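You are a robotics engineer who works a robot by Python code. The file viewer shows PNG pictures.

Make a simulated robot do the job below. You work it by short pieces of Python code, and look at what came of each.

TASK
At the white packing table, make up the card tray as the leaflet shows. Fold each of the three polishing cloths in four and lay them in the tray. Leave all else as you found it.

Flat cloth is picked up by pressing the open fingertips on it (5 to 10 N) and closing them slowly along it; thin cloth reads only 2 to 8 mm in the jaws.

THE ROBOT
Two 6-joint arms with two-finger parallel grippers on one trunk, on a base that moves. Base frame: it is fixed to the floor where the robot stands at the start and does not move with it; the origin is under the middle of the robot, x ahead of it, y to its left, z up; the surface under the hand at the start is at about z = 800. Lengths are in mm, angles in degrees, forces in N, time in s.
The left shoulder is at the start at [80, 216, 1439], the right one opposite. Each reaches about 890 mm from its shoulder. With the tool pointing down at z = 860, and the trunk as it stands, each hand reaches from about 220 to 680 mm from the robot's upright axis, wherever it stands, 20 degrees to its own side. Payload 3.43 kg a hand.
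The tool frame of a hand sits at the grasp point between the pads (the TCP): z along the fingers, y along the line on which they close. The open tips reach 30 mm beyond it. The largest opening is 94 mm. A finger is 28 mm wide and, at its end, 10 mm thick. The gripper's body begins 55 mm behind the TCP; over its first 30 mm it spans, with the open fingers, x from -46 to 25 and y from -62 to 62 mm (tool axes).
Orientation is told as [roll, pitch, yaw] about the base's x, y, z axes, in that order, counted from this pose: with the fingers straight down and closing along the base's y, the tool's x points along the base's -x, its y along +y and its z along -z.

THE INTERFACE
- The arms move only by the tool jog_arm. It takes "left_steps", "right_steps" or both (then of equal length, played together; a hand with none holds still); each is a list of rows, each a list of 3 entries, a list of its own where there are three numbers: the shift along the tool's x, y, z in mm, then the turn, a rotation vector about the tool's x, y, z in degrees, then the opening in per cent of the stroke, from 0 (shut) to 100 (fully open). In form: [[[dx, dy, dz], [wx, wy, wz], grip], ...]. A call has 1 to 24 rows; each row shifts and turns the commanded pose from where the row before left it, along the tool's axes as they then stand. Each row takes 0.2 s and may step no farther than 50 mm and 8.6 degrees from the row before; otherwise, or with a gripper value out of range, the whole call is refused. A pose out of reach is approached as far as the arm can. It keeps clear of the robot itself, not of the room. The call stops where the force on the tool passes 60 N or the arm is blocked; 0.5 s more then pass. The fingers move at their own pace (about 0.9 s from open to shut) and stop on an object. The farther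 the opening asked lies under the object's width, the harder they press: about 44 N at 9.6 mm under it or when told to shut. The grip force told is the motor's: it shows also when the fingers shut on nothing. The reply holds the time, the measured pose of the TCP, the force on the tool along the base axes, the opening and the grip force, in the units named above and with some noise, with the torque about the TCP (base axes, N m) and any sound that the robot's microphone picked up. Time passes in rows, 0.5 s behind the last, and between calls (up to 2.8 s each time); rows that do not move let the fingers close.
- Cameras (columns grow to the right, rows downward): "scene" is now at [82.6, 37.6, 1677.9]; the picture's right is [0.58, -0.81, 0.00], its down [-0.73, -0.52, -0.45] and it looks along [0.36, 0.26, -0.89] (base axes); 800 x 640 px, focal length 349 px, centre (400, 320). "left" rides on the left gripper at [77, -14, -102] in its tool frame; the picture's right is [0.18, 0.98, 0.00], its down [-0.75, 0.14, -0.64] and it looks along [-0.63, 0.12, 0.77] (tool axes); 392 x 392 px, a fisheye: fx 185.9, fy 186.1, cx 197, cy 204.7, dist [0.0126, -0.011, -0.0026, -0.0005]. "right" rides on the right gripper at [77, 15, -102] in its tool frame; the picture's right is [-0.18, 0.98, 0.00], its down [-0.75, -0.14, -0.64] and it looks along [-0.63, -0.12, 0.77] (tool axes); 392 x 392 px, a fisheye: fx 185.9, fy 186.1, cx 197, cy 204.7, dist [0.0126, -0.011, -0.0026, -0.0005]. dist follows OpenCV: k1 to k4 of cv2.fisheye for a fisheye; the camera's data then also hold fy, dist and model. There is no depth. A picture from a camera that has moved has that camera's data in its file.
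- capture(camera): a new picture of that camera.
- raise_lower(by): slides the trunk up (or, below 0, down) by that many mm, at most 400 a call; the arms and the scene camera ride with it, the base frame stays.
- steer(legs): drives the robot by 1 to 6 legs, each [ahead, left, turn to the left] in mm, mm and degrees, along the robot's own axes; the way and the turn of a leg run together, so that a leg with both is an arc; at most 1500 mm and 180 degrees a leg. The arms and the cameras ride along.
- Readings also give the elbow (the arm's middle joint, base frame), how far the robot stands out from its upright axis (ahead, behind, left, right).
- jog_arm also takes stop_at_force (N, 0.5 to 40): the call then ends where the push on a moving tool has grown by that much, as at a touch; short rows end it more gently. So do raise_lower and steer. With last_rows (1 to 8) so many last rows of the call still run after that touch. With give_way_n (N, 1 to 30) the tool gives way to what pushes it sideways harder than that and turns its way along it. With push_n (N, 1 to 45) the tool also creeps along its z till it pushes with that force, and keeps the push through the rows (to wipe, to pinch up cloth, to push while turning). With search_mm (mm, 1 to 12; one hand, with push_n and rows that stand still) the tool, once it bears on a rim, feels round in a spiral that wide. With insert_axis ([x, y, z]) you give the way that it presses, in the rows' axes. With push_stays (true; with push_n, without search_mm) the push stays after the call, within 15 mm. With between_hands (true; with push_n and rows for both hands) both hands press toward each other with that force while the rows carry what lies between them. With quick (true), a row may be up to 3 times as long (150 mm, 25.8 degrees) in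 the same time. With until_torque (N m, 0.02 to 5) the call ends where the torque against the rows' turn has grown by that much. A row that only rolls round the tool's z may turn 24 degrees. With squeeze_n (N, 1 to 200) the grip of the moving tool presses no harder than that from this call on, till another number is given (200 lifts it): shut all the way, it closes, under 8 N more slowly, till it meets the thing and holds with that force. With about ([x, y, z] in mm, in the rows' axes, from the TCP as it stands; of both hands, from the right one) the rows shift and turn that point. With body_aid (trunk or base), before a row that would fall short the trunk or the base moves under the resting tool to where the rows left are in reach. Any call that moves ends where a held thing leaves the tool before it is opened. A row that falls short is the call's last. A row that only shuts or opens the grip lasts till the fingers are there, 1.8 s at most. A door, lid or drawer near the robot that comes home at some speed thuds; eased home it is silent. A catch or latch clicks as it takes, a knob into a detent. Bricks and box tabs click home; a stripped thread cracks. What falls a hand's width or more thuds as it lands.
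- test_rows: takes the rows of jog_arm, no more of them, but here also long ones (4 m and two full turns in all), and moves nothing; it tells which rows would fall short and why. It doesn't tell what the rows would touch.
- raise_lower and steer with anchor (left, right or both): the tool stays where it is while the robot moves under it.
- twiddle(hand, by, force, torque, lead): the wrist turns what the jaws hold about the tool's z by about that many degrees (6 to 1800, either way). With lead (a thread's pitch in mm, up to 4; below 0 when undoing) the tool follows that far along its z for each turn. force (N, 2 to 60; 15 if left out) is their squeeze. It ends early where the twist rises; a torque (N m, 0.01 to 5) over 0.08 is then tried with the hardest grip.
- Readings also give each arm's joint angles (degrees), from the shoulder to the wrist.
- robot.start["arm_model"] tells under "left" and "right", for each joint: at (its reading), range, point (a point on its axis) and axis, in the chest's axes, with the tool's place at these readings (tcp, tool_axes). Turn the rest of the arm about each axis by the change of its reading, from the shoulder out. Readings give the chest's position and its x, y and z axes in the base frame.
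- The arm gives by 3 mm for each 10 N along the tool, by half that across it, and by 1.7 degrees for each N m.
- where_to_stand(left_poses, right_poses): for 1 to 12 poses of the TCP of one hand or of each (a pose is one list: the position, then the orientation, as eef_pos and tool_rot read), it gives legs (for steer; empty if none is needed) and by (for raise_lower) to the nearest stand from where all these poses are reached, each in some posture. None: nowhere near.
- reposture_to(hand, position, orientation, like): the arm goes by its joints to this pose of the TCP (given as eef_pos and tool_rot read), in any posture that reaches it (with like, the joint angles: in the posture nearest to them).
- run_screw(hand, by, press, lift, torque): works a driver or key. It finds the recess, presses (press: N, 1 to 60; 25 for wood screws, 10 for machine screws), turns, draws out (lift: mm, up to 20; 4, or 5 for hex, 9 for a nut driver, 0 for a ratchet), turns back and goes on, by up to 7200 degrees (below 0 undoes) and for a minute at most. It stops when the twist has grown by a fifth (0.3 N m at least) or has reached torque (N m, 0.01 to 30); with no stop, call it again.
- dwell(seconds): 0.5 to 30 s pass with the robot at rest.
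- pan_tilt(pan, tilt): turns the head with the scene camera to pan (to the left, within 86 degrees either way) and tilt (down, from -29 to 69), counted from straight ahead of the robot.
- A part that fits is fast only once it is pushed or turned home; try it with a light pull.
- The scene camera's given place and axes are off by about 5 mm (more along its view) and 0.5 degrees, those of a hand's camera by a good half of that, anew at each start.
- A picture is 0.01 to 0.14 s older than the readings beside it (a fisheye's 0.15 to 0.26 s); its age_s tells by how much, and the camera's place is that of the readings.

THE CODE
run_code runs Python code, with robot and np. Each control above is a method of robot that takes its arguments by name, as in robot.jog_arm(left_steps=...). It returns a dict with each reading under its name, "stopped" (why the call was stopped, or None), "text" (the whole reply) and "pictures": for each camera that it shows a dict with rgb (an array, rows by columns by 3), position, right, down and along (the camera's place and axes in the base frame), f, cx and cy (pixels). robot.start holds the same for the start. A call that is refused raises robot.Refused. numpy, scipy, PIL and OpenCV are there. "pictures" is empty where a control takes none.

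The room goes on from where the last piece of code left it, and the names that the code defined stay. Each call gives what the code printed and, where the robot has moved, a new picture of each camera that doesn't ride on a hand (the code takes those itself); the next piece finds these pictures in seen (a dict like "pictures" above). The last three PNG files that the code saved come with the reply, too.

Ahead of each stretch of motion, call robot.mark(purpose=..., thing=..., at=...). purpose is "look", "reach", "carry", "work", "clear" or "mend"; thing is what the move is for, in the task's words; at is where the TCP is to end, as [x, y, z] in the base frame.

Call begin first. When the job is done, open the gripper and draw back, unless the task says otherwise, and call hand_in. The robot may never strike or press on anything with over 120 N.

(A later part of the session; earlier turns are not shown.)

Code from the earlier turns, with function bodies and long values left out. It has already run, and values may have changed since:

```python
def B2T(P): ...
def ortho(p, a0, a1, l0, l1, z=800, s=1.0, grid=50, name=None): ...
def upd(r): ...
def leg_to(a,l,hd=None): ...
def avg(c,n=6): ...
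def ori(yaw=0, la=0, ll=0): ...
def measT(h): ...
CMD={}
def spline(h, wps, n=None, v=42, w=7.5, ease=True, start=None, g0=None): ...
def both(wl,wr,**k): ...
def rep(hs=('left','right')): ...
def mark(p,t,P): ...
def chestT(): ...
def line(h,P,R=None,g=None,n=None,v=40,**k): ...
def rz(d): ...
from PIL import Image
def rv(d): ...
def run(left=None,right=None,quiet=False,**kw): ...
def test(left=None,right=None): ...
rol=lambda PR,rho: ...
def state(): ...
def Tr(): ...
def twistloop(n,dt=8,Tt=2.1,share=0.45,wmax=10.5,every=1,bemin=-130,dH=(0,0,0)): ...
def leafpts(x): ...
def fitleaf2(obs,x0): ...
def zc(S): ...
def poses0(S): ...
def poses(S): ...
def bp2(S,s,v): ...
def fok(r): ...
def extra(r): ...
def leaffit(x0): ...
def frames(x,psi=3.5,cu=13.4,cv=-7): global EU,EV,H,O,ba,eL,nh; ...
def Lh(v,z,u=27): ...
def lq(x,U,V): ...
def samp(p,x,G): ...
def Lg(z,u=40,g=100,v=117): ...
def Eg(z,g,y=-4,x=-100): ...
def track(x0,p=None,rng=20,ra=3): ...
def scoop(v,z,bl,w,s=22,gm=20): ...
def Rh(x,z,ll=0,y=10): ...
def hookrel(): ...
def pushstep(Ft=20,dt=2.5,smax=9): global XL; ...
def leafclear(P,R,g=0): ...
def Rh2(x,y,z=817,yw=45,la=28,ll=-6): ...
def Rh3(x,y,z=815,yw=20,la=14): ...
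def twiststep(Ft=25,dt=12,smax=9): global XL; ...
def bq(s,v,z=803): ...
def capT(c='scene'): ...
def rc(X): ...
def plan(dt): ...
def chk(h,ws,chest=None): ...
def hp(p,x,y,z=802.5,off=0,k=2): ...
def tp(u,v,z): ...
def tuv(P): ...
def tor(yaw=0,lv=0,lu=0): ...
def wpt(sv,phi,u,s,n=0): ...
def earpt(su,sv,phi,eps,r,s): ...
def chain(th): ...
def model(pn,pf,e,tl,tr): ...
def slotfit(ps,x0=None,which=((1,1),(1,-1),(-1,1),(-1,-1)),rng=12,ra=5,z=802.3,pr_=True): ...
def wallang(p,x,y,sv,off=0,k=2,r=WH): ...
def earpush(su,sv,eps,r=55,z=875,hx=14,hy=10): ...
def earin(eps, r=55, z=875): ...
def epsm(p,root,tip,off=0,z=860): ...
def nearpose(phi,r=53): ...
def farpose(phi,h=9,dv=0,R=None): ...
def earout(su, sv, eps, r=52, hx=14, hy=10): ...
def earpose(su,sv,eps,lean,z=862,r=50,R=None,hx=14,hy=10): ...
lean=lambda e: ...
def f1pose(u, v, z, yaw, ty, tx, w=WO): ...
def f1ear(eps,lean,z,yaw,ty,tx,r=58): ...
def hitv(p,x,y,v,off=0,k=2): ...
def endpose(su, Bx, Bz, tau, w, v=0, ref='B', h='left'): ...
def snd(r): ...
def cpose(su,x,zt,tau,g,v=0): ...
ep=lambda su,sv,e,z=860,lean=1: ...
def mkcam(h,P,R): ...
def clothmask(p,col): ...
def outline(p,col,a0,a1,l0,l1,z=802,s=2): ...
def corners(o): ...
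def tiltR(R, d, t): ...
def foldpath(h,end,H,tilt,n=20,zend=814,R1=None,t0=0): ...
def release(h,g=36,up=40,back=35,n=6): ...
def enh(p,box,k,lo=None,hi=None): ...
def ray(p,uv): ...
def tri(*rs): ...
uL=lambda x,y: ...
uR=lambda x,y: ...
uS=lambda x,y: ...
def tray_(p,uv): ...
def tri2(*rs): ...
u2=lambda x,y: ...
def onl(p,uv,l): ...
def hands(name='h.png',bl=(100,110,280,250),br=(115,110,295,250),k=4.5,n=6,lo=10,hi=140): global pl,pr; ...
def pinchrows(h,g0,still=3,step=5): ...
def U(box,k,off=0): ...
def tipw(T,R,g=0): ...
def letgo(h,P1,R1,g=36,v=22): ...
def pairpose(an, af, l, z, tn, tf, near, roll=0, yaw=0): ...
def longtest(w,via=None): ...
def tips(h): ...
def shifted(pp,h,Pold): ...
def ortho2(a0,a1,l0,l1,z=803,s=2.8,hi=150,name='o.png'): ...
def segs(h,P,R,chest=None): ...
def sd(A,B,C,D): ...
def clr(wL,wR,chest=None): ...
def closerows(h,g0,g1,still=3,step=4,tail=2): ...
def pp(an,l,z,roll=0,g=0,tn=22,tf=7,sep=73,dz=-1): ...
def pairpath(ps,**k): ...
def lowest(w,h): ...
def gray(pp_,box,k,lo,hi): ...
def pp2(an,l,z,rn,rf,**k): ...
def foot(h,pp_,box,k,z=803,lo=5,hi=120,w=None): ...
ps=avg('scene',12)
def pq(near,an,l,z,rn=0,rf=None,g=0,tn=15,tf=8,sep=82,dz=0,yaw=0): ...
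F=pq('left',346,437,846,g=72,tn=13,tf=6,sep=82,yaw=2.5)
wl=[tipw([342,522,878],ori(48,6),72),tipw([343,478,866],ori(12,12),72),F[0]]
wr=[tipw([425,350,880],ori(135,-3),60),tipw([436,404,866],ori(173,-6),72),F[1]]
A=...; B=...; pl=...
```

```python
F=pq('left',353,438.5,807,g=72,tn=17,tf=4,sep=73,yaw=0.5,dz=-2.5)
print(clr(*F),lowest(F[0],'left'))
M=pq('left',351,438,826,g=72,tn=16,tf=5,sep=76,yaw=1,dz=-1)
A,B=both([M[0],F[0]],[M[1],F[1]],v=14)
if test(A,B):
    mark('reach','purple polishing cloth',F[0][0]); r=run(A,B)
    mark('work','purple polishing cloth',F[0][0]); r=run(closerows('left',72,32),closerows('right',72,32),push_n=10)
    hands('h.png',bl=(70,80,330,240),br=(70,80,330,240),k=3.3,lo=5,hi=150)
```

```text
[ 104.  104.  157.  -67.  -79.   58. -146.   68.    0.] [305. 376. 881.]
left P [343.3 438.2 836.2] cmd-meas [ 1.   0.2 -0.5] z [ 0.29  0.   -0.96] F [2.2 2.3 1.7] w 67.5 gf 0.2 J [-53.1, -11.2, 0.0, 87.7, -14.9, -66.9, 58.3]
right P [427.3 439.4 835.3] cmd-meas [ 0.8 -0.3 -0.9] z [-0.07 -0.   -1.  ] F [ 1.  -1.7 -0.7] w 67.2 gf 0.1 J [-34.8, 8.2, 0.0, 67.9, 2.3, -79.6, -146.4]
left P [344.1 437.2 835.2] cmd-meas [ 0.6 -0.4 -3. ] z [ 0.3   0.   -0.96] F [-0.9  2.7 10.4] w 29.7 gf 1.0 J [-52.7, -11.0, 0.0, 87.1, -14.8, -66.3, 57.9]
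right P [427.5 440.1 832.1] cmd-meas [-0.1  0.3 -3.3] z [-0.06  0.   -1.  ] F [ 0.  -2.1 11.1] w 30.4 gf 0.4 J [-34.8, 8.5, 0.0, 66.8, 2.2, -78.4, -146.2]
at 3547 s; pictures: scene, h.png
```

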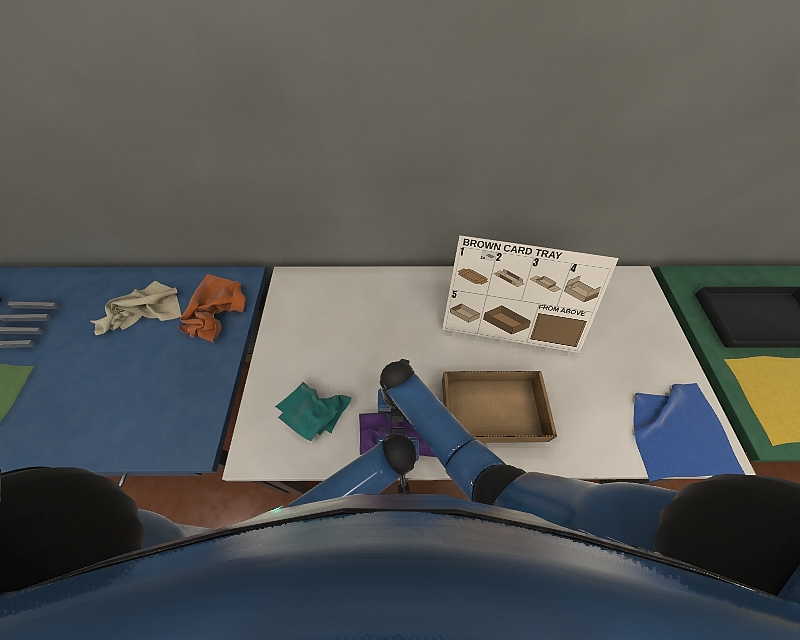

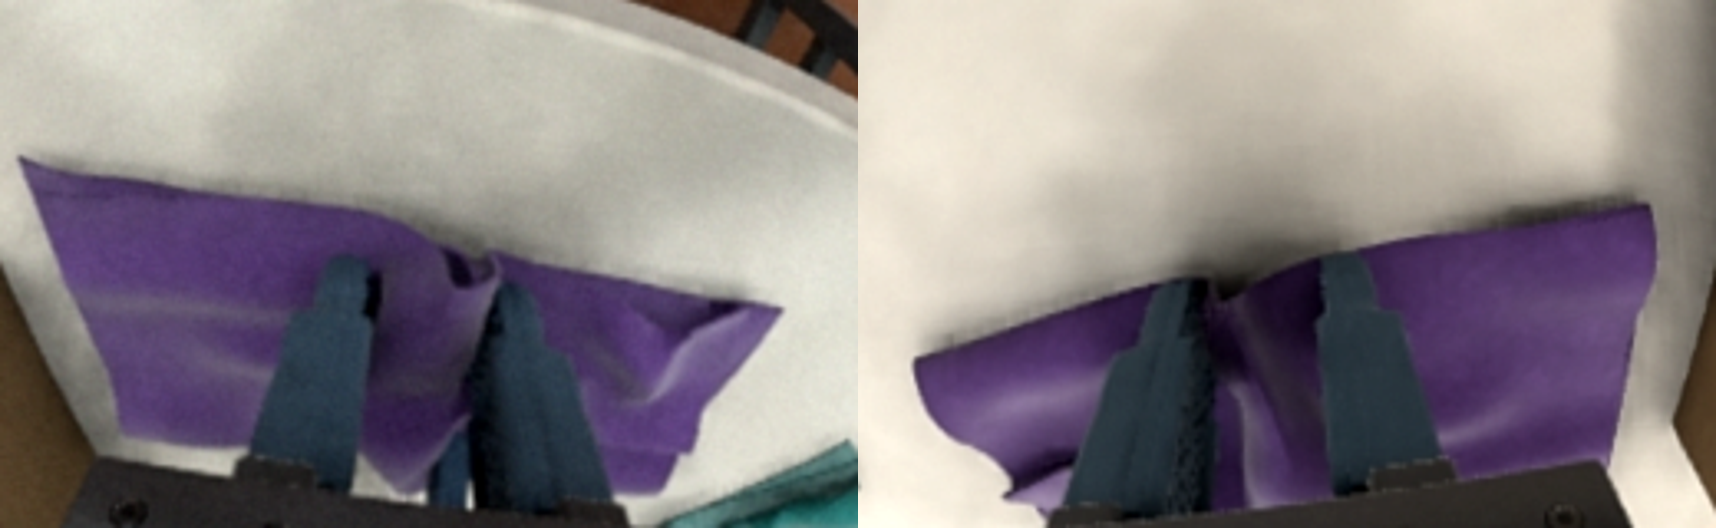

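```python
pl=avg('left',10); pr=avg('right',10)
A=gray(pl,(160,125,245,200),10,5,150); B=gray(pr,(150,135,235,210),10,5,150)
I=Image.new('RGB',(A.width*2,A.height)); I.paste(A,(0,0)); I.paste(B,(A.width,0)); I.save('h.png')
ortho2(290,480,290,590,hi=170)
```

```text
at 3547 s; pictures: h.png, o.png
```

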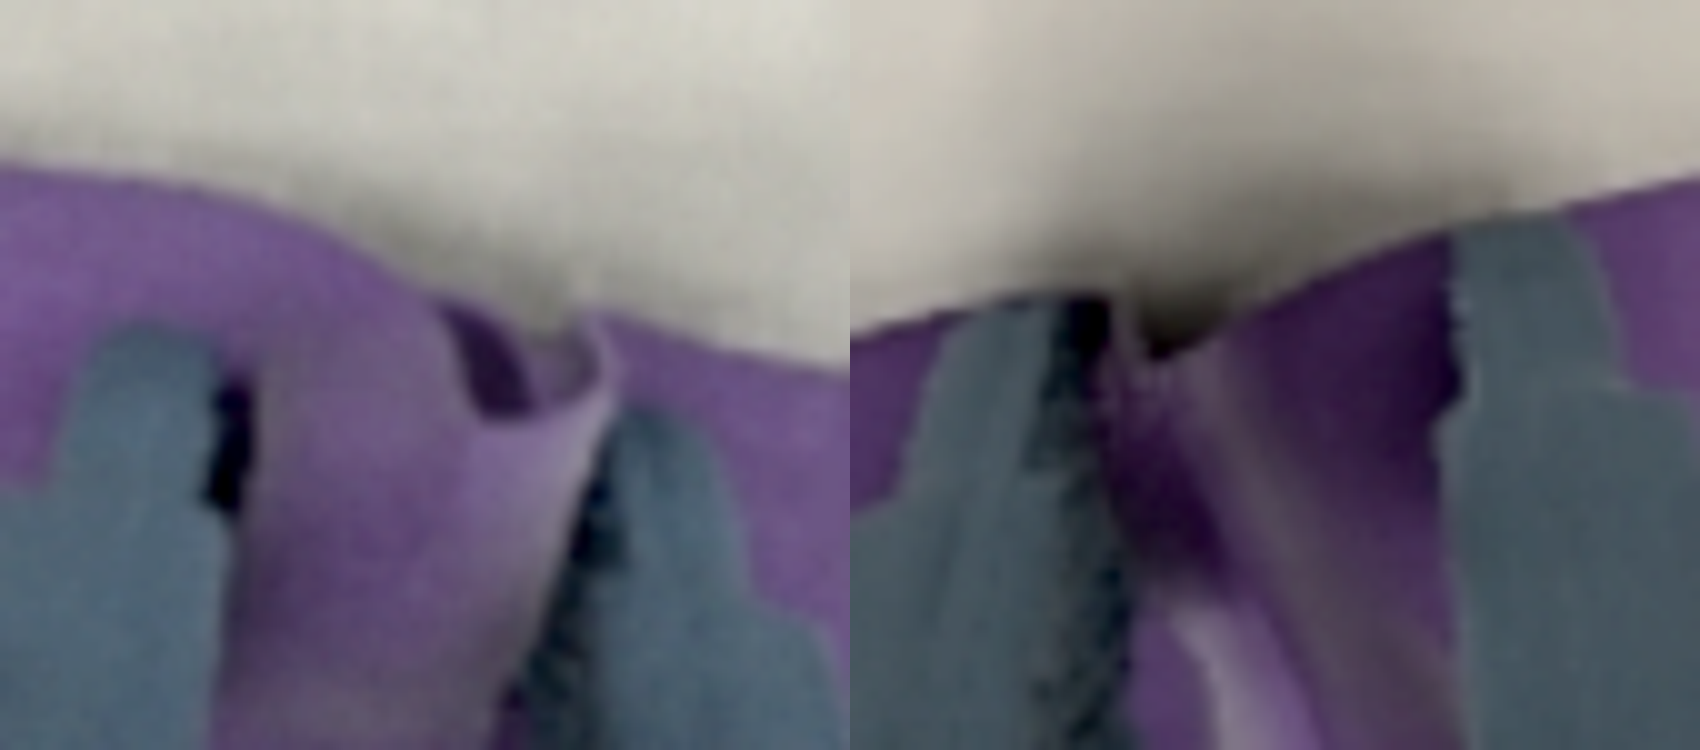

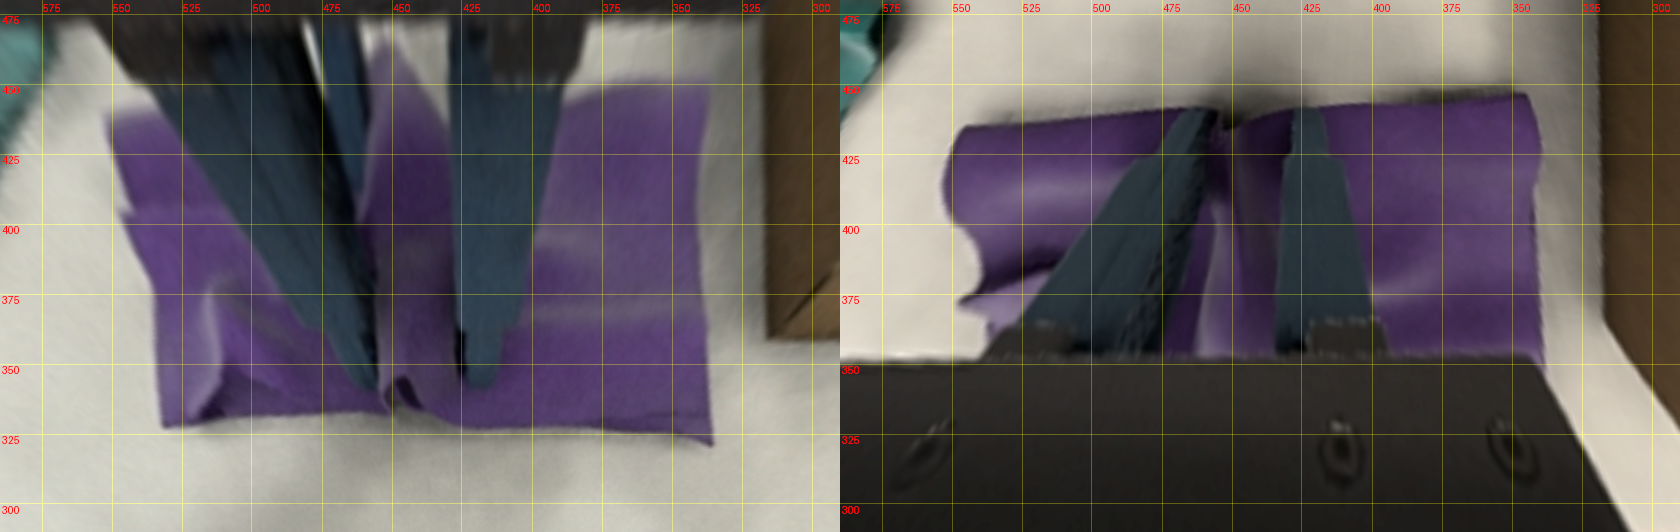

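```python
r=run(closerows('left',32,0,still=1,tail=4),closerows('right',32,0,still=1,tail=4),push_n=11)
pl=avg('left',8); pr=avg('right',8)
A=gray(pl,(160,125,245,200),10,5,150); B=gray(pr,(150,135,235,210),10,5,150)
I=Image.new('RGB',(A.width*2,A.height)); I.paste(A,(0,0)); I.paste(B,(A.width,0)); I.save('h.png')
ortho2(290,480,290,590,hi=170)
```

```text
left P [344.3 438.  835.1] cmd-meas [ 0.1 -0.4 -3.6] z [ 0.3   0.   -0.96] F [ 2.8  2.8 13. ] w 6.3 gf 29.2 J [-52.7, -10.9, 0.0, 87.1, -15.0, -66.5, 58.1]
right P [427.3 440.4 832. ] cmd-meas [-0.1  0.4 -3.3] z [-0.06  0.   -1.  ] F [ 0.2 -2.8 11. ] w 3.8 gf 44.8 J [-34.9, 8.2, 0.0, 67.1, 2.1, -78.1, -146.1]
at 3551 s; pictures: scene, h.png, o.png
```

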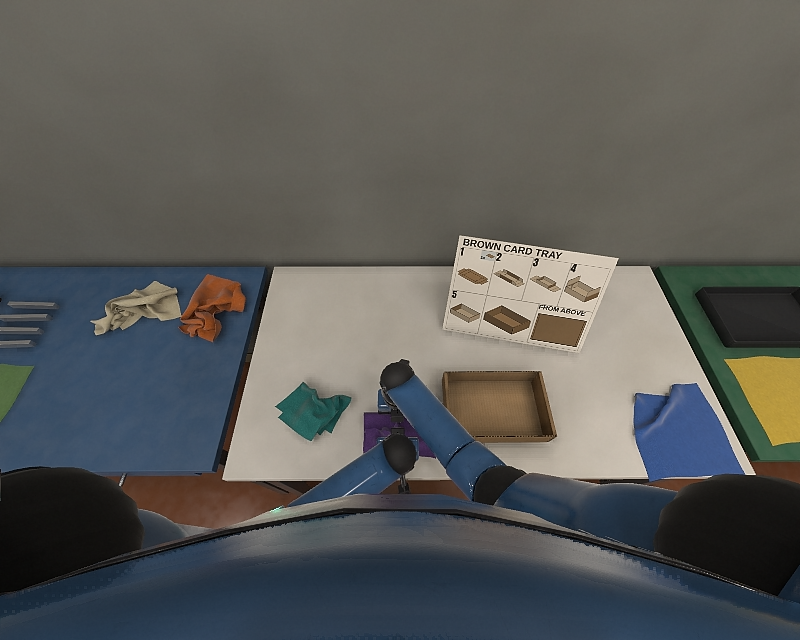

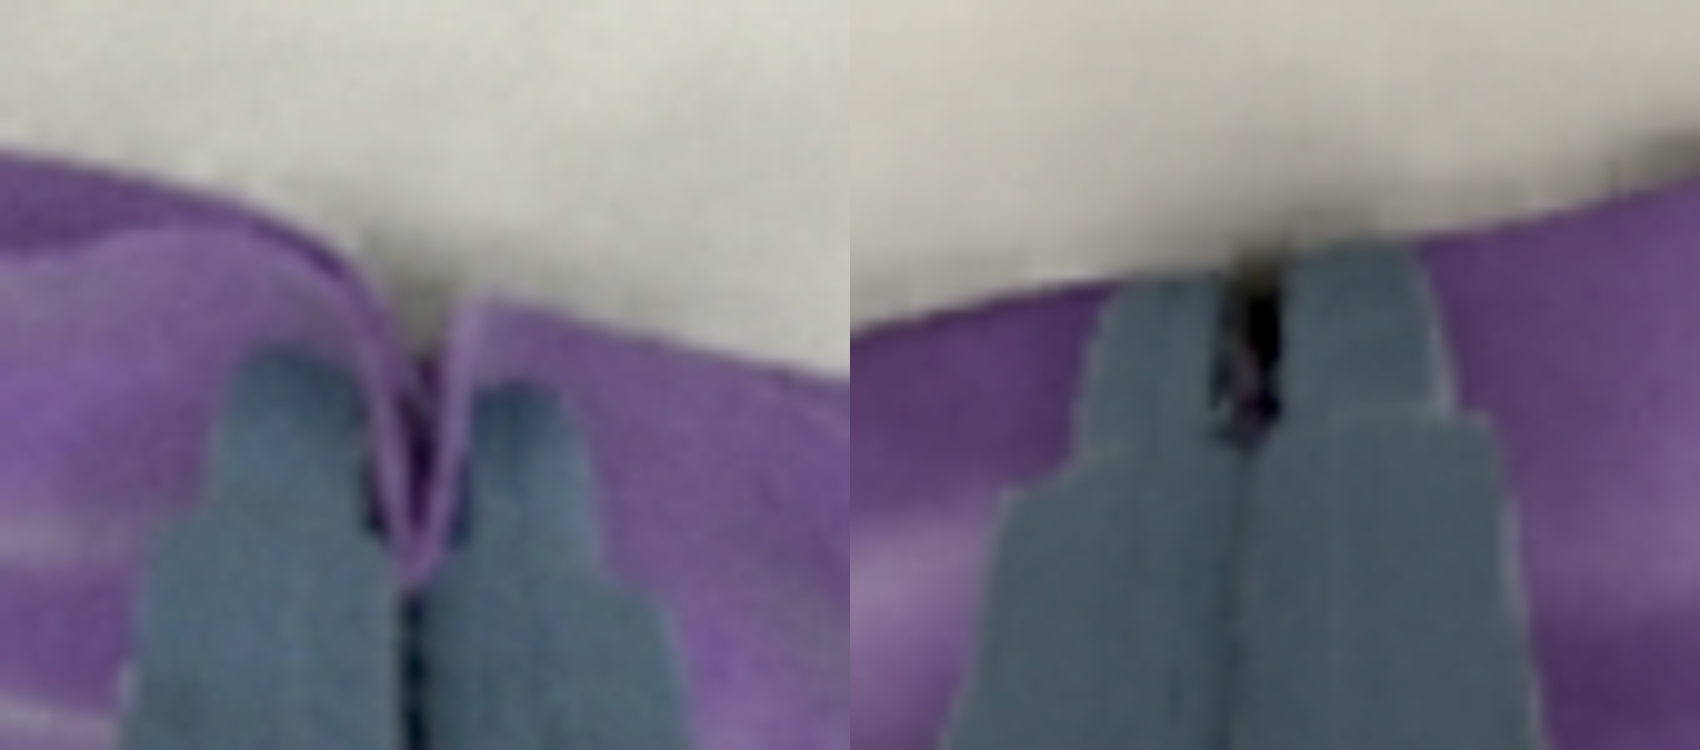

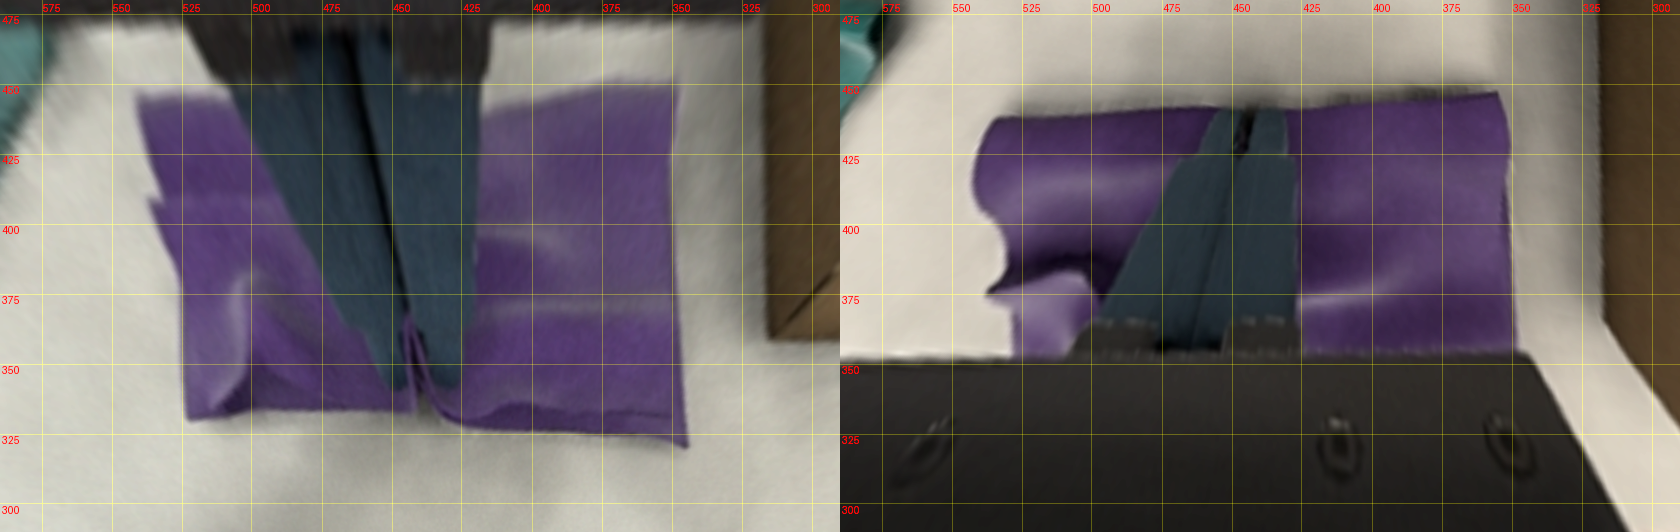

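```python
for tn,tf in((17,4),(20,6),(22,7),(24,7)):
    print(tn,tf,[clr(*pq('left',a,438.5,z,tn=tn,tf=tf,sep=73,dz=-2))[[0,1,4]] for a,z in((370,880),(390,925),(408,975))])
K=[pq('left',353,438.5,812,tn=17,tf=4,sep=73,yaw=.5,dz=-2.5),pq('left',360,438.5,860,tn=19,tf=5,sep=73,dz=-2),pq('left',385,438.5,925,tn=22,tf=7,sep=73,dz=-2)]
A=line('left',*K[0],n=2)+[K[0]]*3; B=line('right',*K[0][1],n=2) if False else None
```

```text
17 4 [array([ 90.,  90., -93.]), array([  83.,   83., -100.]), array([  81.,   77., -108.])]
20 6 [array([100., 100., -94.]), array([  93.,   92., -102.]), array([  89.,   86., -110.])]
22 7 [array([107., 107., -95.]), array([  98.,   98., -102.]), array([  94.,   91., -110.])]
24 7 [array([112., 112., -95.]), array([ 103.,  102., -102.]), array([  98.,   94., -110.])]
Traceback (most recent call last):
  File "code343", line 4, in <module>
    A=line('left',*K[0],n=2)+[K[0]]*3; B=line('right',*K[0][1],n=2) if False else None
      ~~~~^^^^^^^^^^^^^^^^^^
  File "code15", line 4, in line
    return spline(h,[(P,CMD[h][1] if R is None else R,GR[h] if g is None else g)],n=n,v=v,**k)
  File "code10", line 23, in spline
    P0,Rs=start or CMD[h]; pts=[(P0,Rs,GR[h] if g0 is None else g0)]+[(np.asarray(a,float),b,c) for a,b,c in wps]
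                                                                       ~~~~~~~~~~^^^^^^^^^
ValueError: setting an array element with a sequence. The requested array has an inhomogeneous shape after 1 dimensions. The detected shape was (3,) + inhomogeneous part.
at 3551 s; pictures: none, as the robot has not moved
```

```python
K=[pq('left',353,438.5,812,tn=17,tf=4,sep=73,yaw=.5,dz=-2.5),pq('left',360,438.5,860,tn=19,tf=5,sep=73,dz=-2),pq('left',385,438.5,925,tn=22,tf=7,sep=73,dz=-2)]
W=[]
for i,h in enumerate(('left','right')):
    W.append(line(h,K[0][i][0],K[0][i][1],0,n=2)+[K[0][i]]*2+spline(h,[K[1][i],K[2][i]],n=8,start=K[0][i][:2]))
if test(*W):
    mark('work','purple polishing cloth',K[2][0][0]); r=run(*W)
    hands('h.png',bl=(70,40,330,240),br=(70,40,330,240),k=3.3,lo=5,hi=170)
    ps=avg('scene',8); enh(ps,(350,370,460,460),9,10,190).save('s.png')
```

```text
left P [374.4 440.3 951.9] cmd-meas [-0.7 -1.8  0.9] z [ 0.37 -0.   -0.93] F [1.9 1.3 1.8] w 6.3 gf 28.9 J [-50.0, -13.3, 0.0, 109.6, -16.5, -82.1, 50.2]
right P [461.9 436.9 950.6] cmd-meas [-0.2  1.6  2.2] z [-0.14 -0.   -0.99] F [ 1.7 -0.7 -1.2] w 3.8 gf 44.1 J [-30.9, 11.2, 0.0, 84.8, 3.9, -102.8, -148.3]
at 3557 s; pictures: scene, h.png, s.png
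```

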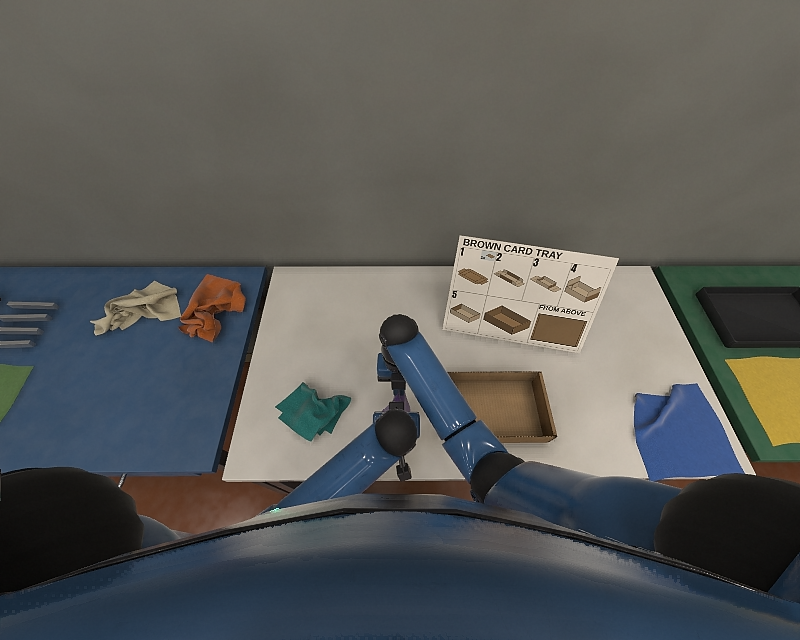

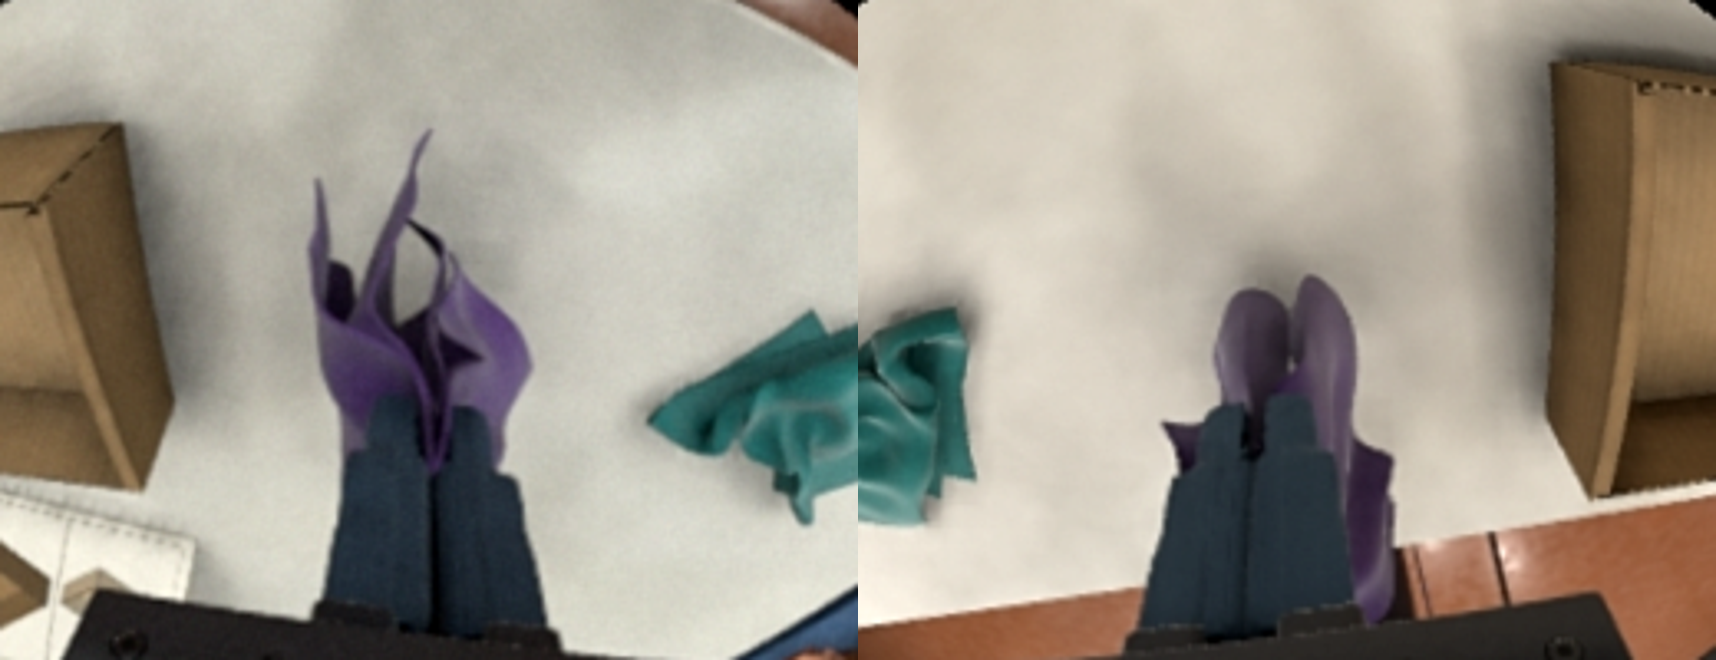

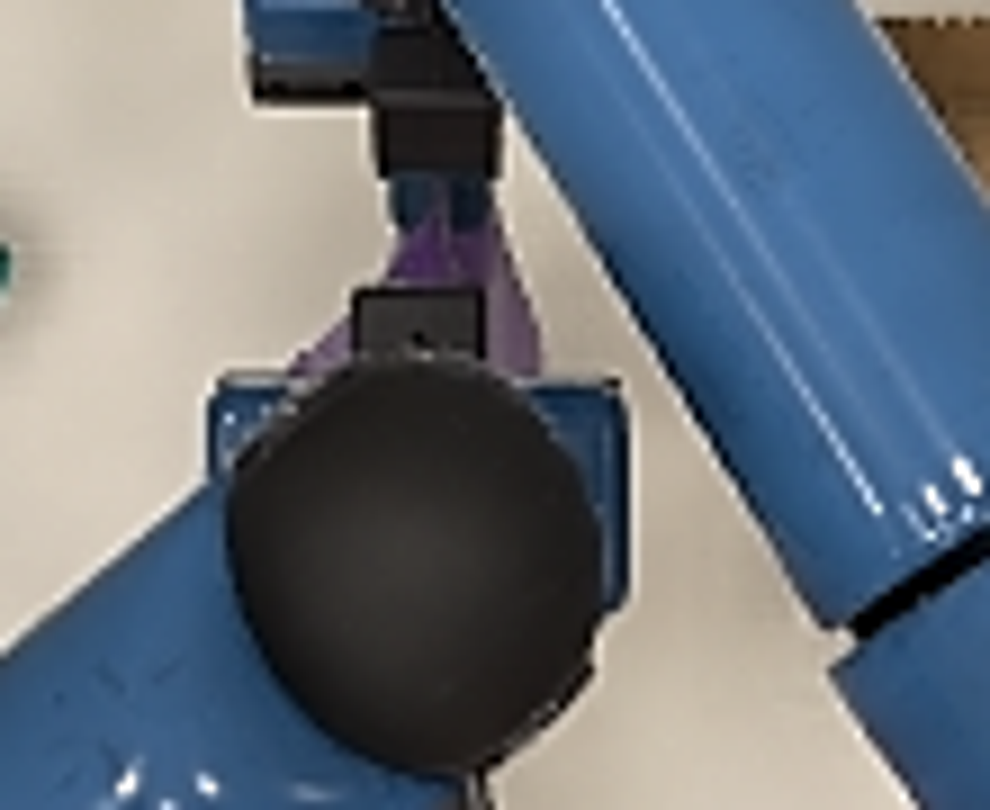

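```python
def bodypts(P,R,g=0):
    w=g*0.47+10; t=np.linspace(0,1,9); L=[]
    for z in(-55,-85):
        for s in t:
            L+=[[-46+71*s,62,z],[-46+71*s,-62,z],[-46,-62+124*s,z],[25,-62+124*s,z]]
    for s in t:
        for x in(-14,14):
            for sg in(-1,1): L.append([x,sg*(w+14*s),30-85*s])
    L+=[[x,y,z] for x in(40,60,80,100) for y in(-30,0,30) for z in(-85,-125)]
    return np.asarray(P)+np.array(L)@R.T
TRAY=[365,531,58,303]
def traygap(w):
    X=bodypts(*w); a0,a1,l0,l1=TRAY
    din=np.minimum(np.minimum(X[:,0]-a0,a1-X[:,0]),np.minimum(X[:,1]-l0,l1-X[:,1])); dout=np.maximum(-din-12,0)
    dh=np.where(din>0,din,dout); dz=np.maximum(X[:,2]-864,0)
    return round(float(np.min(np.hypot(dh,dz))),1)
LAY=[(130,985,8,22,7),(122,945,25,22,7),(124,908,38,21,6),(150,893,40,20,6),(185,876,36,19,5),(215,855,27,18,5),(238,833,16,17,4),(250,818,9,17,4),(254,811,6,17,4)]
for rl in(180,200,220):
    print(rl)
    for l,z,ro,tn,tf in LAY:
        w=pq('left',414,l,z,-ro,tn=tn,tf=tf,sep=73,dz=-2); print('  ',clr(*w,chest=[44,rl,1505]),traygap(w[0]),traygap(w[1]))
ps=avg('scene',6); ortho(ps,330,570,20,350,z=864,s=3,grid=25,name='o.png')
```

```text
180
   [  85.   76.  187.  -87. -116.   49. -154.   92.    1.] 120.0 119.8
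   [ 101.   94.  187.  -64. -113.   46. -149.   75.    0.] 80.5 79.2
   [ 120.  116.  179.  -47. -106.   31. -141.   52.    0.] 49.4 45.9
   [ 133.  131.  176.  -47. -100.   19. -134.   34.    0.] 40.5 35.8
   [ 142.  142.  168.  -51.  -87.   13. -128.   12.    8.] 33.3 30.2
   [ 140.  140.  165.  -54.  -80.   15. -130.   12.    8.] 26.8 28.2
   [ 126.  126.  157.  -57.  -77.   22. -135.   28.    0.] 21.9 27.2
   [ 125.  125.  157.  -58.  -72.   28. -138.   30.    0.] 18.3 25.3
   [ 125.  125.  157.  -59.  -70.   30. -139.   30.    0.] 15.7 22.7
200
   [  78.   69.  187.  -87. -116.   51. -157.   94.    1.] 120.0 119.8
   [  94.   88.  187.  -64. -113.   50. -152.   78.    0.] 80.5 79.2
   [ 114.  110.  179.  -46. -107.   36. -143.   56.    0.] 49.4 45.9
   [ 127.  124.  176.  -45. -102.   24. -137.   41.    0.] 40.5 35.8
   [ 131.  130.  168.  -49.  -94.   18. -133.   30.    0.] 33.3 30.2
   [ 129.  129.  165.  -53.  -87.   21. -133.   30.    0.] 26.8 28.2
   [ 120.  120.  157.  -57.  -81.   27. -137.   37.    0.] 21.9 27.2
   [ 119.  119.  157.  -59.  -76.   32. -140.   38.    0.] 18.3 25.3
   [ 119.  119.  157.  -59.  -73.   35. -141.   38.    0.] 15.7 22.7
220
   [  72.   62.  187.  -88. -116.   53. -159.   96.    1.] 120.0 119.8
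   [  88.   82.  187.  -64. -113.   53. -154.   80.    0.] 80.5 79.2
   [ 108.  105.  179.  -45. -107.   40. -146.   60.    0.] 49.4 45.9
   [ 121.  118.  176.  -44. -103.   29. -140.   47.    0.] 40.5 35.8
   [ 124.  123.  168.  -47.  -97.   23. -136.   39.    0.] 33.3 30.2
   [ 123.  123.  165.  -52.  -91.   26. -136.   38.    0.] 26.8 28.2
   [ 114.  114.  157.  -57.  -84.   32. -139.   44.    0.] 21.9 27.2
   [ 114.  114.  157.  -59.  -78.   36. -142.   44.    0.] 18.3 25.3
   [ 114.  114.  157.  -60.  -76.   39. -143.   44.    0.] 15.7 22.7
at 3557 s; pictures: o.png
```

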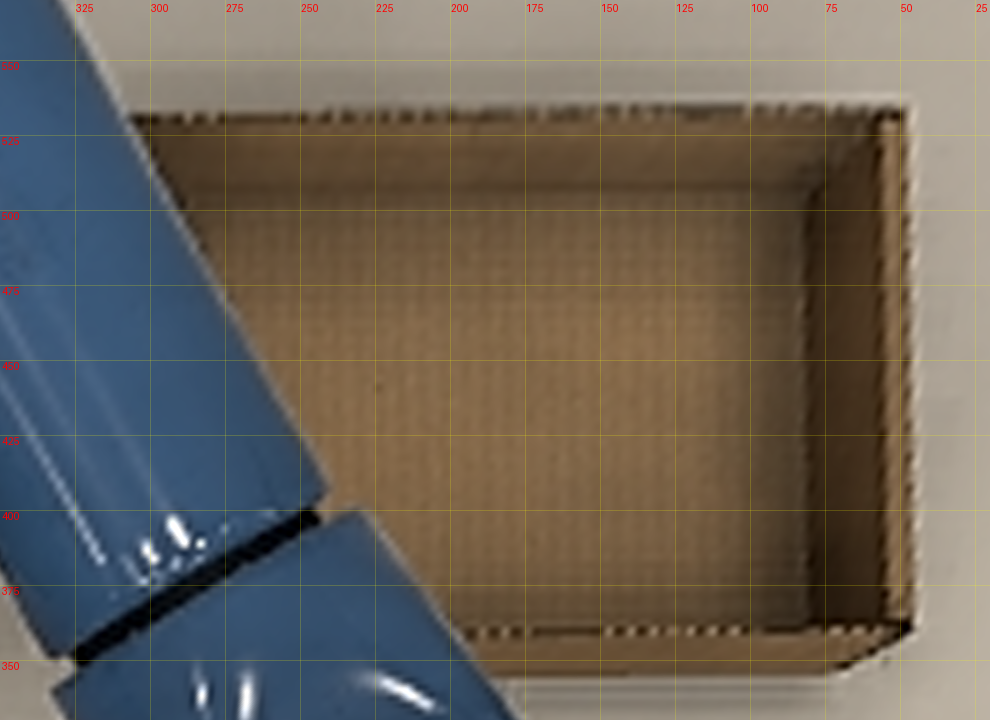

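```python
TRAY=[362,530,57,302]
C=pq('left',412,440,982,0,tn=23,tf=7,sep=73,dz=-2); print(clr(*C))
A,B=both([C[0]],[C[1]],v=20)
if test(A,B):
    mark('carry','purple polishing cloth',C[0][0]+[0,-235,0]); r=run(A,B)
    if not r['stopped']:
        r=upd(robot.steer(legs=[leg_to(44,200)])); print(r['stopped'],extra(r))
        for h in('left','right'): CMD[h]=measT(h)
        rep(); print(chestT()[0],tips('left'),tips('right'))
    hands('h.png',bl=(40,10,360,240),br=(40,10,360,240),k=2.7,lo=5,hi=170)
    ortho2(320,570,20,340,z=864,s=2.6,hi=170)
```

```text
[  96.   92.  190.  -91. -111.   44. -149.   90.    0.]
left P [ 401.9  441.1 1007.9] cmd-meas [-1.6 -1.1  1.7] z [ 0.39 -0.   -0.92] F [0.3 1.9 0.2] w 6.3 gf 28.6 J [-46.2, -10.1, 0.0, 116.7, -16.0, -90.2, 43.8]
right P [ 490.1  438.5 1007.2] cmd-meas [-1.4  1.5  2.6] z [-0.14 -0.   -0.99] F [ 1.7 -2.  -2.5] w 3.8 gf 43.8 J [-29.2, 15.9, 0.0, 88.6, 3.9, -111.3, -149.4]
None []
left P [ 399.4  204.8 1008.2] cmd-meas [0. 0. 0.] z [ 0.39 -0.   -0.92] F [1.1 3.7 1.4] w 6.3 gf 29.0 J [-46.3, -10.1, 0.0, 116.7, -16.1, -90.3, 43.8]
right P [ 487.6  202.3 1006.9] cmd-meas [0. 0. 0.] z [-0.14 -0.   -0.99] F [ 0.1 -0.9 -0.7] w 3.8 gf 44.4 J [-29.2, 15.9, 0.0, 88.6, 3.9, -111.2, -149.4]
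[  41.36079825  197.18114608 1505.3       ] [410.93966834 204.7700018  980.52389947] [483.52034064 202.26165716 977.17761006]
at 3563 s; pictures: scene, h.png, o.png
```

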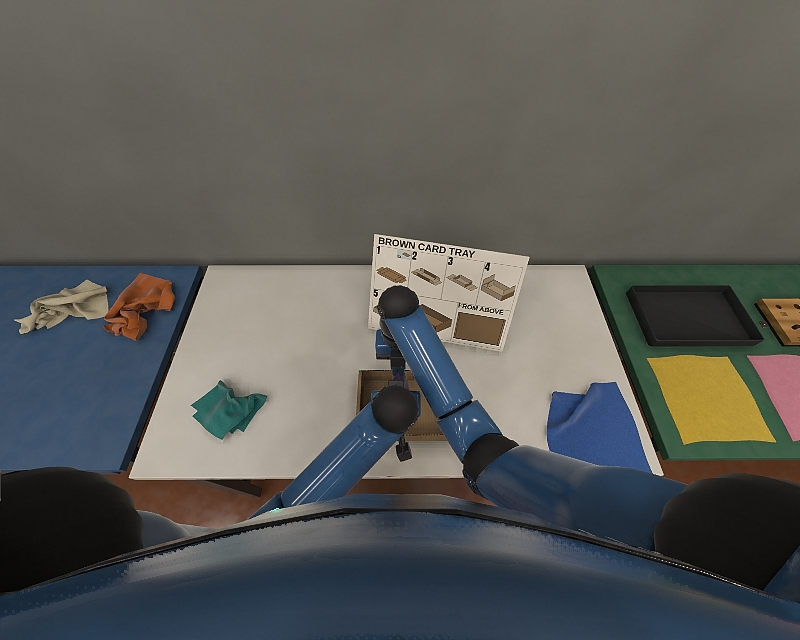

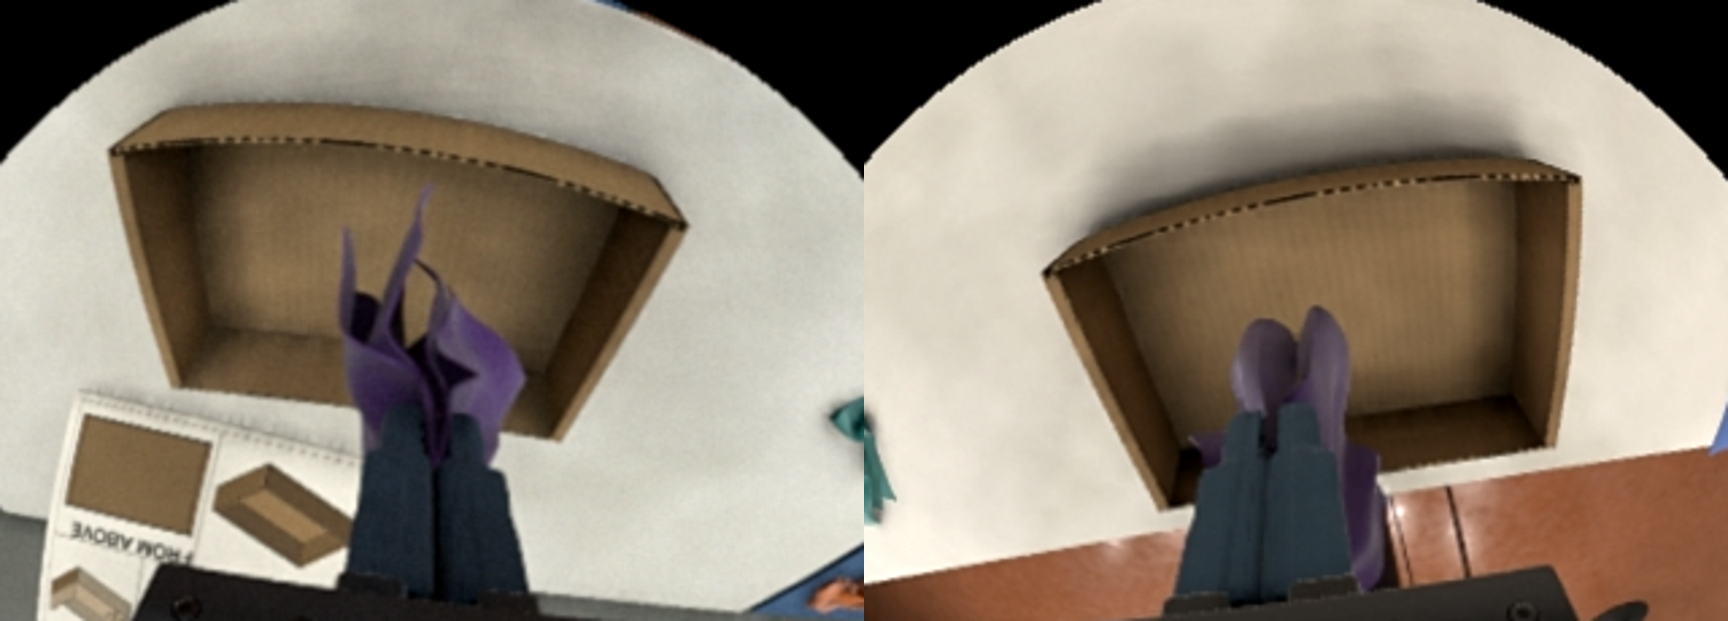

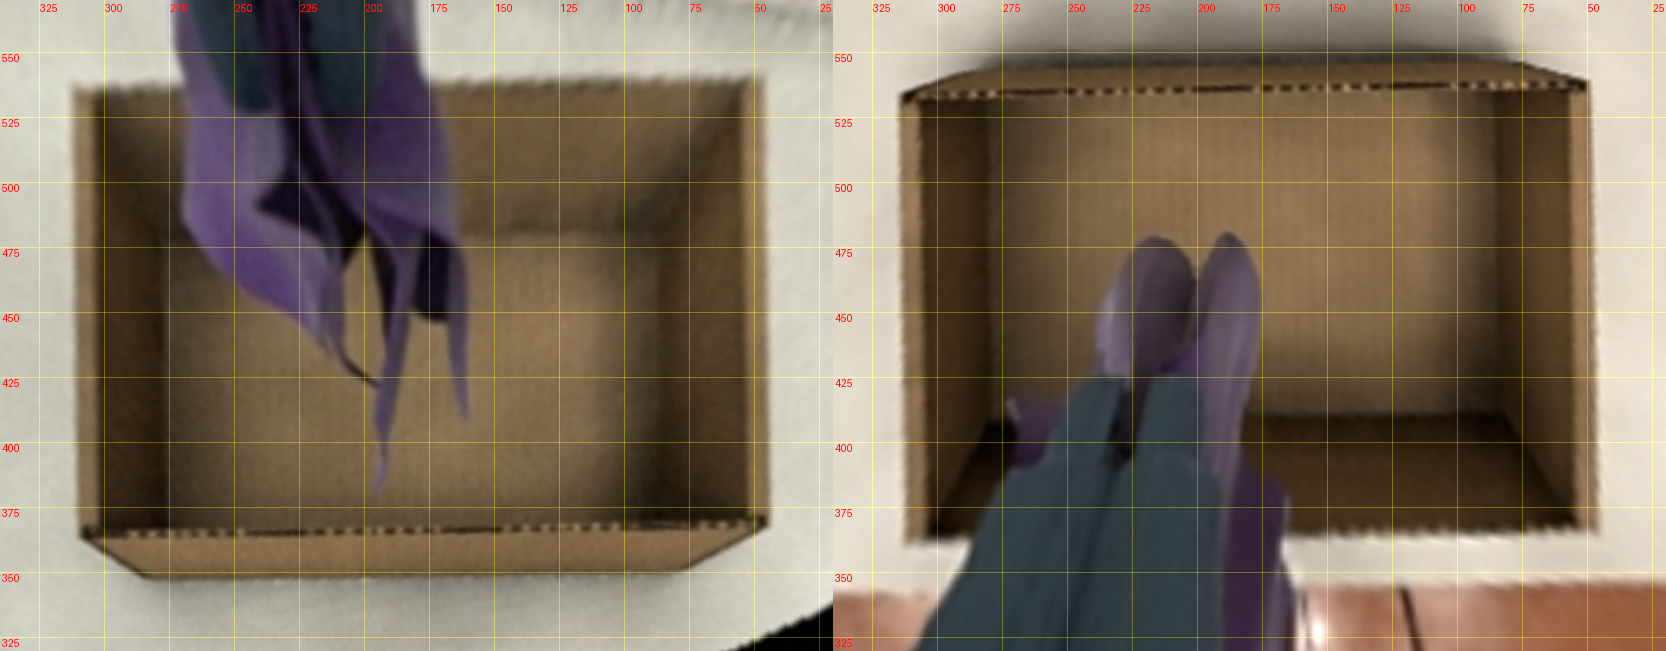

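```python
TRAY=[366,535,56,304]
LAY=[(172,970,12,23,7),(140,945,26,22,7),(126,912,38,21,6),(150,895,40,20,6),(185,877,34,19,5),(215,855,25,18,5),(238,833,15,17,4),(250,818,9,17,4),(254,811,6,17,4)]
WP=[pq('left',428,l,z,-ro,tn=tn,tf=tf,sep=73,dz=-2) for l,z,ro,tn,tf in LAY]
for w in WP: print(clr(*w),traygap(w[0]),traygap(w[1]))
A,B=pairpath(WP[:3],v=20,w=6)
if test(A,B):
    mark('carry','purple polishing cloth',WP[-1][0][0]); r=run(A,B)
    hands('h.png',bl=(70,30,330,230),br=(70,30,330,230),k=3.3,lo=5,hi=150)
```

```text
[  95.   89.  190.  -79. -112.   45. -151.   81.    0.] 110.1 102.2
[ 100.   95.  187.  -63. -111.   43. -150.   70.    0.] 87.0 75.8
[ 114.  111.  179.  -48. -105.   33. -143.   52.    0.] 61.9 43.6
[ 129.  128.  176.  -47.  -99.   21. -136.   33.    0.] 46.7 29.4
[ 131.  131.  168.  -51.  -91.   19. -134.   25.    2.] 39.7 20.5
[ 131.  131.  165.  -55.  -82.   21. -134.   23.    3.] 31.1 18.3
[ 122.  122.  157.  -58.  -77.   26. -138.   29.    0.] 24.4 17.3
[ 123.  123.  157.  -59.  -71.   30. -140.   28.    0.] 18.7 16.3
[ 123.  123.  157.  -59.  -69.   32. -142.   28.    0.] 15.7 16.3
left P [417.5 145.  933.9] cmd-meas [-0.2 -1.8  0.2] z [ 0.36 -0.57 -0.73] F [1.4 2.1 0.5] w 6.3 gf 28.0 J [-34.4, -12.9, 0.0, 98.9, 21.4, -47.8, 32.8]
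right P [504.5 145.7 933.6] cmd-meas [-0.3 -1.4 -0.1] z [-0.11 -0.61 -0.78] F [-0.  -2.2  0.9] w 3.8 gf 44.1 J [-35.4, 26.2, 0.0, 51.9, -27.0, -105.6, -143.5]
at 3572 s; pictures: scene, h.png
```

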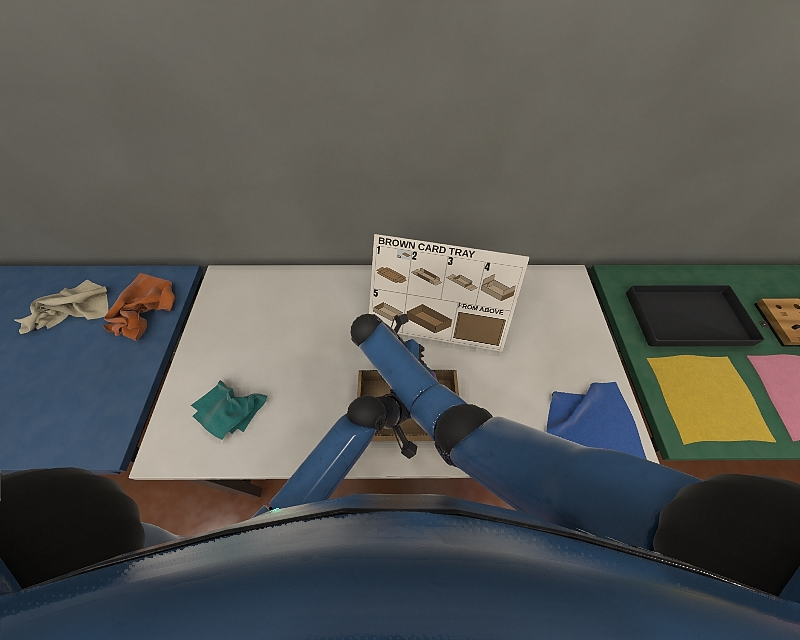

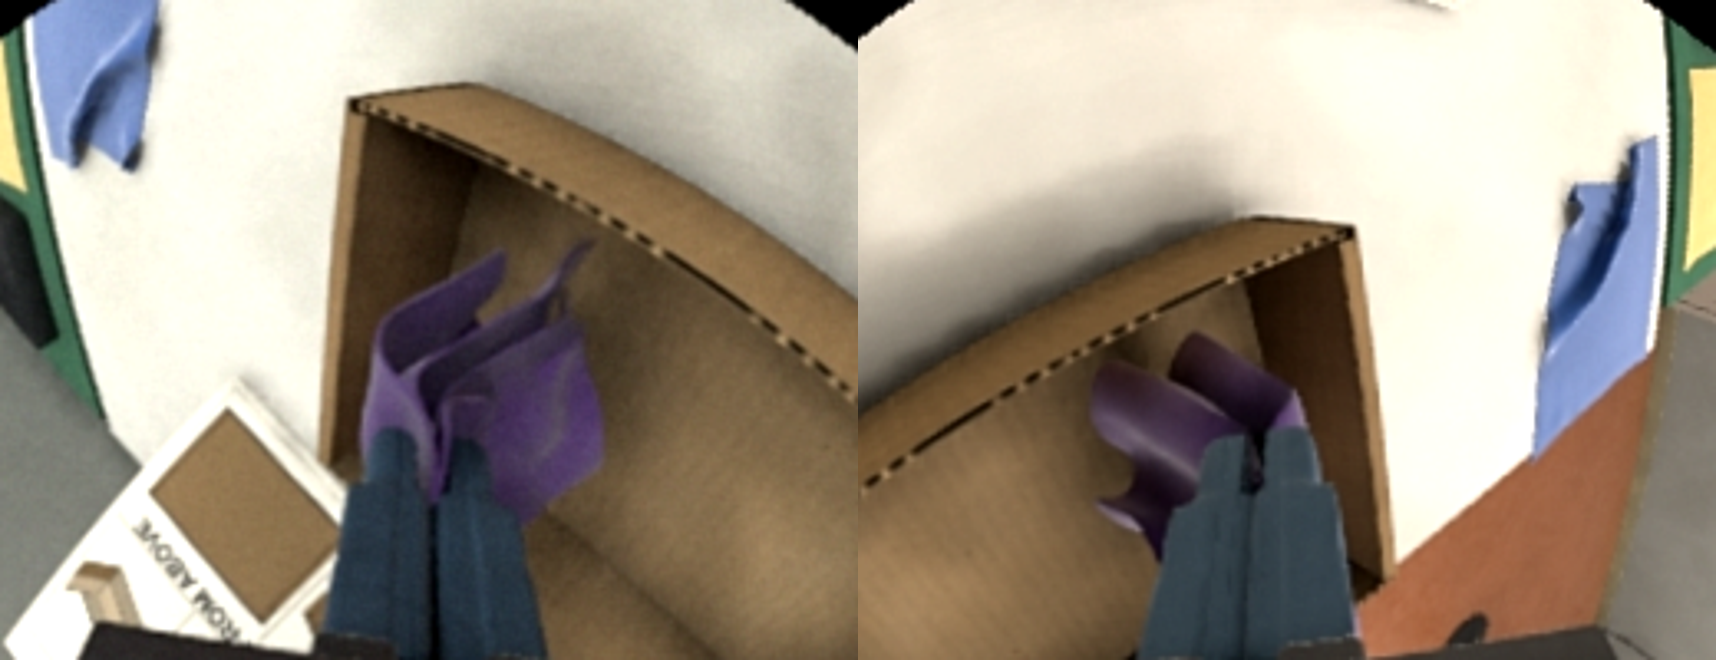

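```python
ul=U((70,30,330,230),3.3); ur=U((70,30,330,230),3.3,858)
def onlen(p,uv,T,L):
    C,d=tray_(p,uv); b=d@(C-T); c=(C-T)@(C-T)-L*L; t=-b+np.sqrt(max(b*b-c,0)); return (C+t*d).round()
TF=tips('right')+[12,0,0]; TN=tips('left')+[-20,0,0]
print('tubes',onlen(pr,ur(1105,365),TF,92),onlen(pr,ur(1195,335),TF,86))
print('corners',onlen(pl,ul(503,252),TN,88),onlen(pl,ul(595,242),TN,98),onlen(pl,ul(578,318),TN,85), 'bulge',onlen(pl,ul(603,465),tips('left')+[20,0,0],85))
print(B2T(np.array(pr['position'])).round(),B2T(np.array(pl['position'])).round())
pl=avg('left',8); pr=avg('right',8)
A=gray(pl,(170,90,265,195),8,5,130); B=gray(pr,(130,115,225,220),8,5,130)
I=Image.new('RGB',(A.width*2,A.height)); I.paste(A,(0,0)); I.paste(B,(A.width,0)); I.save('h.png')
```

```text
tubes [512. 130. 818.] [511.  98. 829.]
corners [410.  89. 832.] [398. 111. 816.] [419. 120. 828.] bulge [461. 154. 833.]
[ 592.  192. 1015.] [309. 176. 997.]
at 3583 s; pictures: h.png
```

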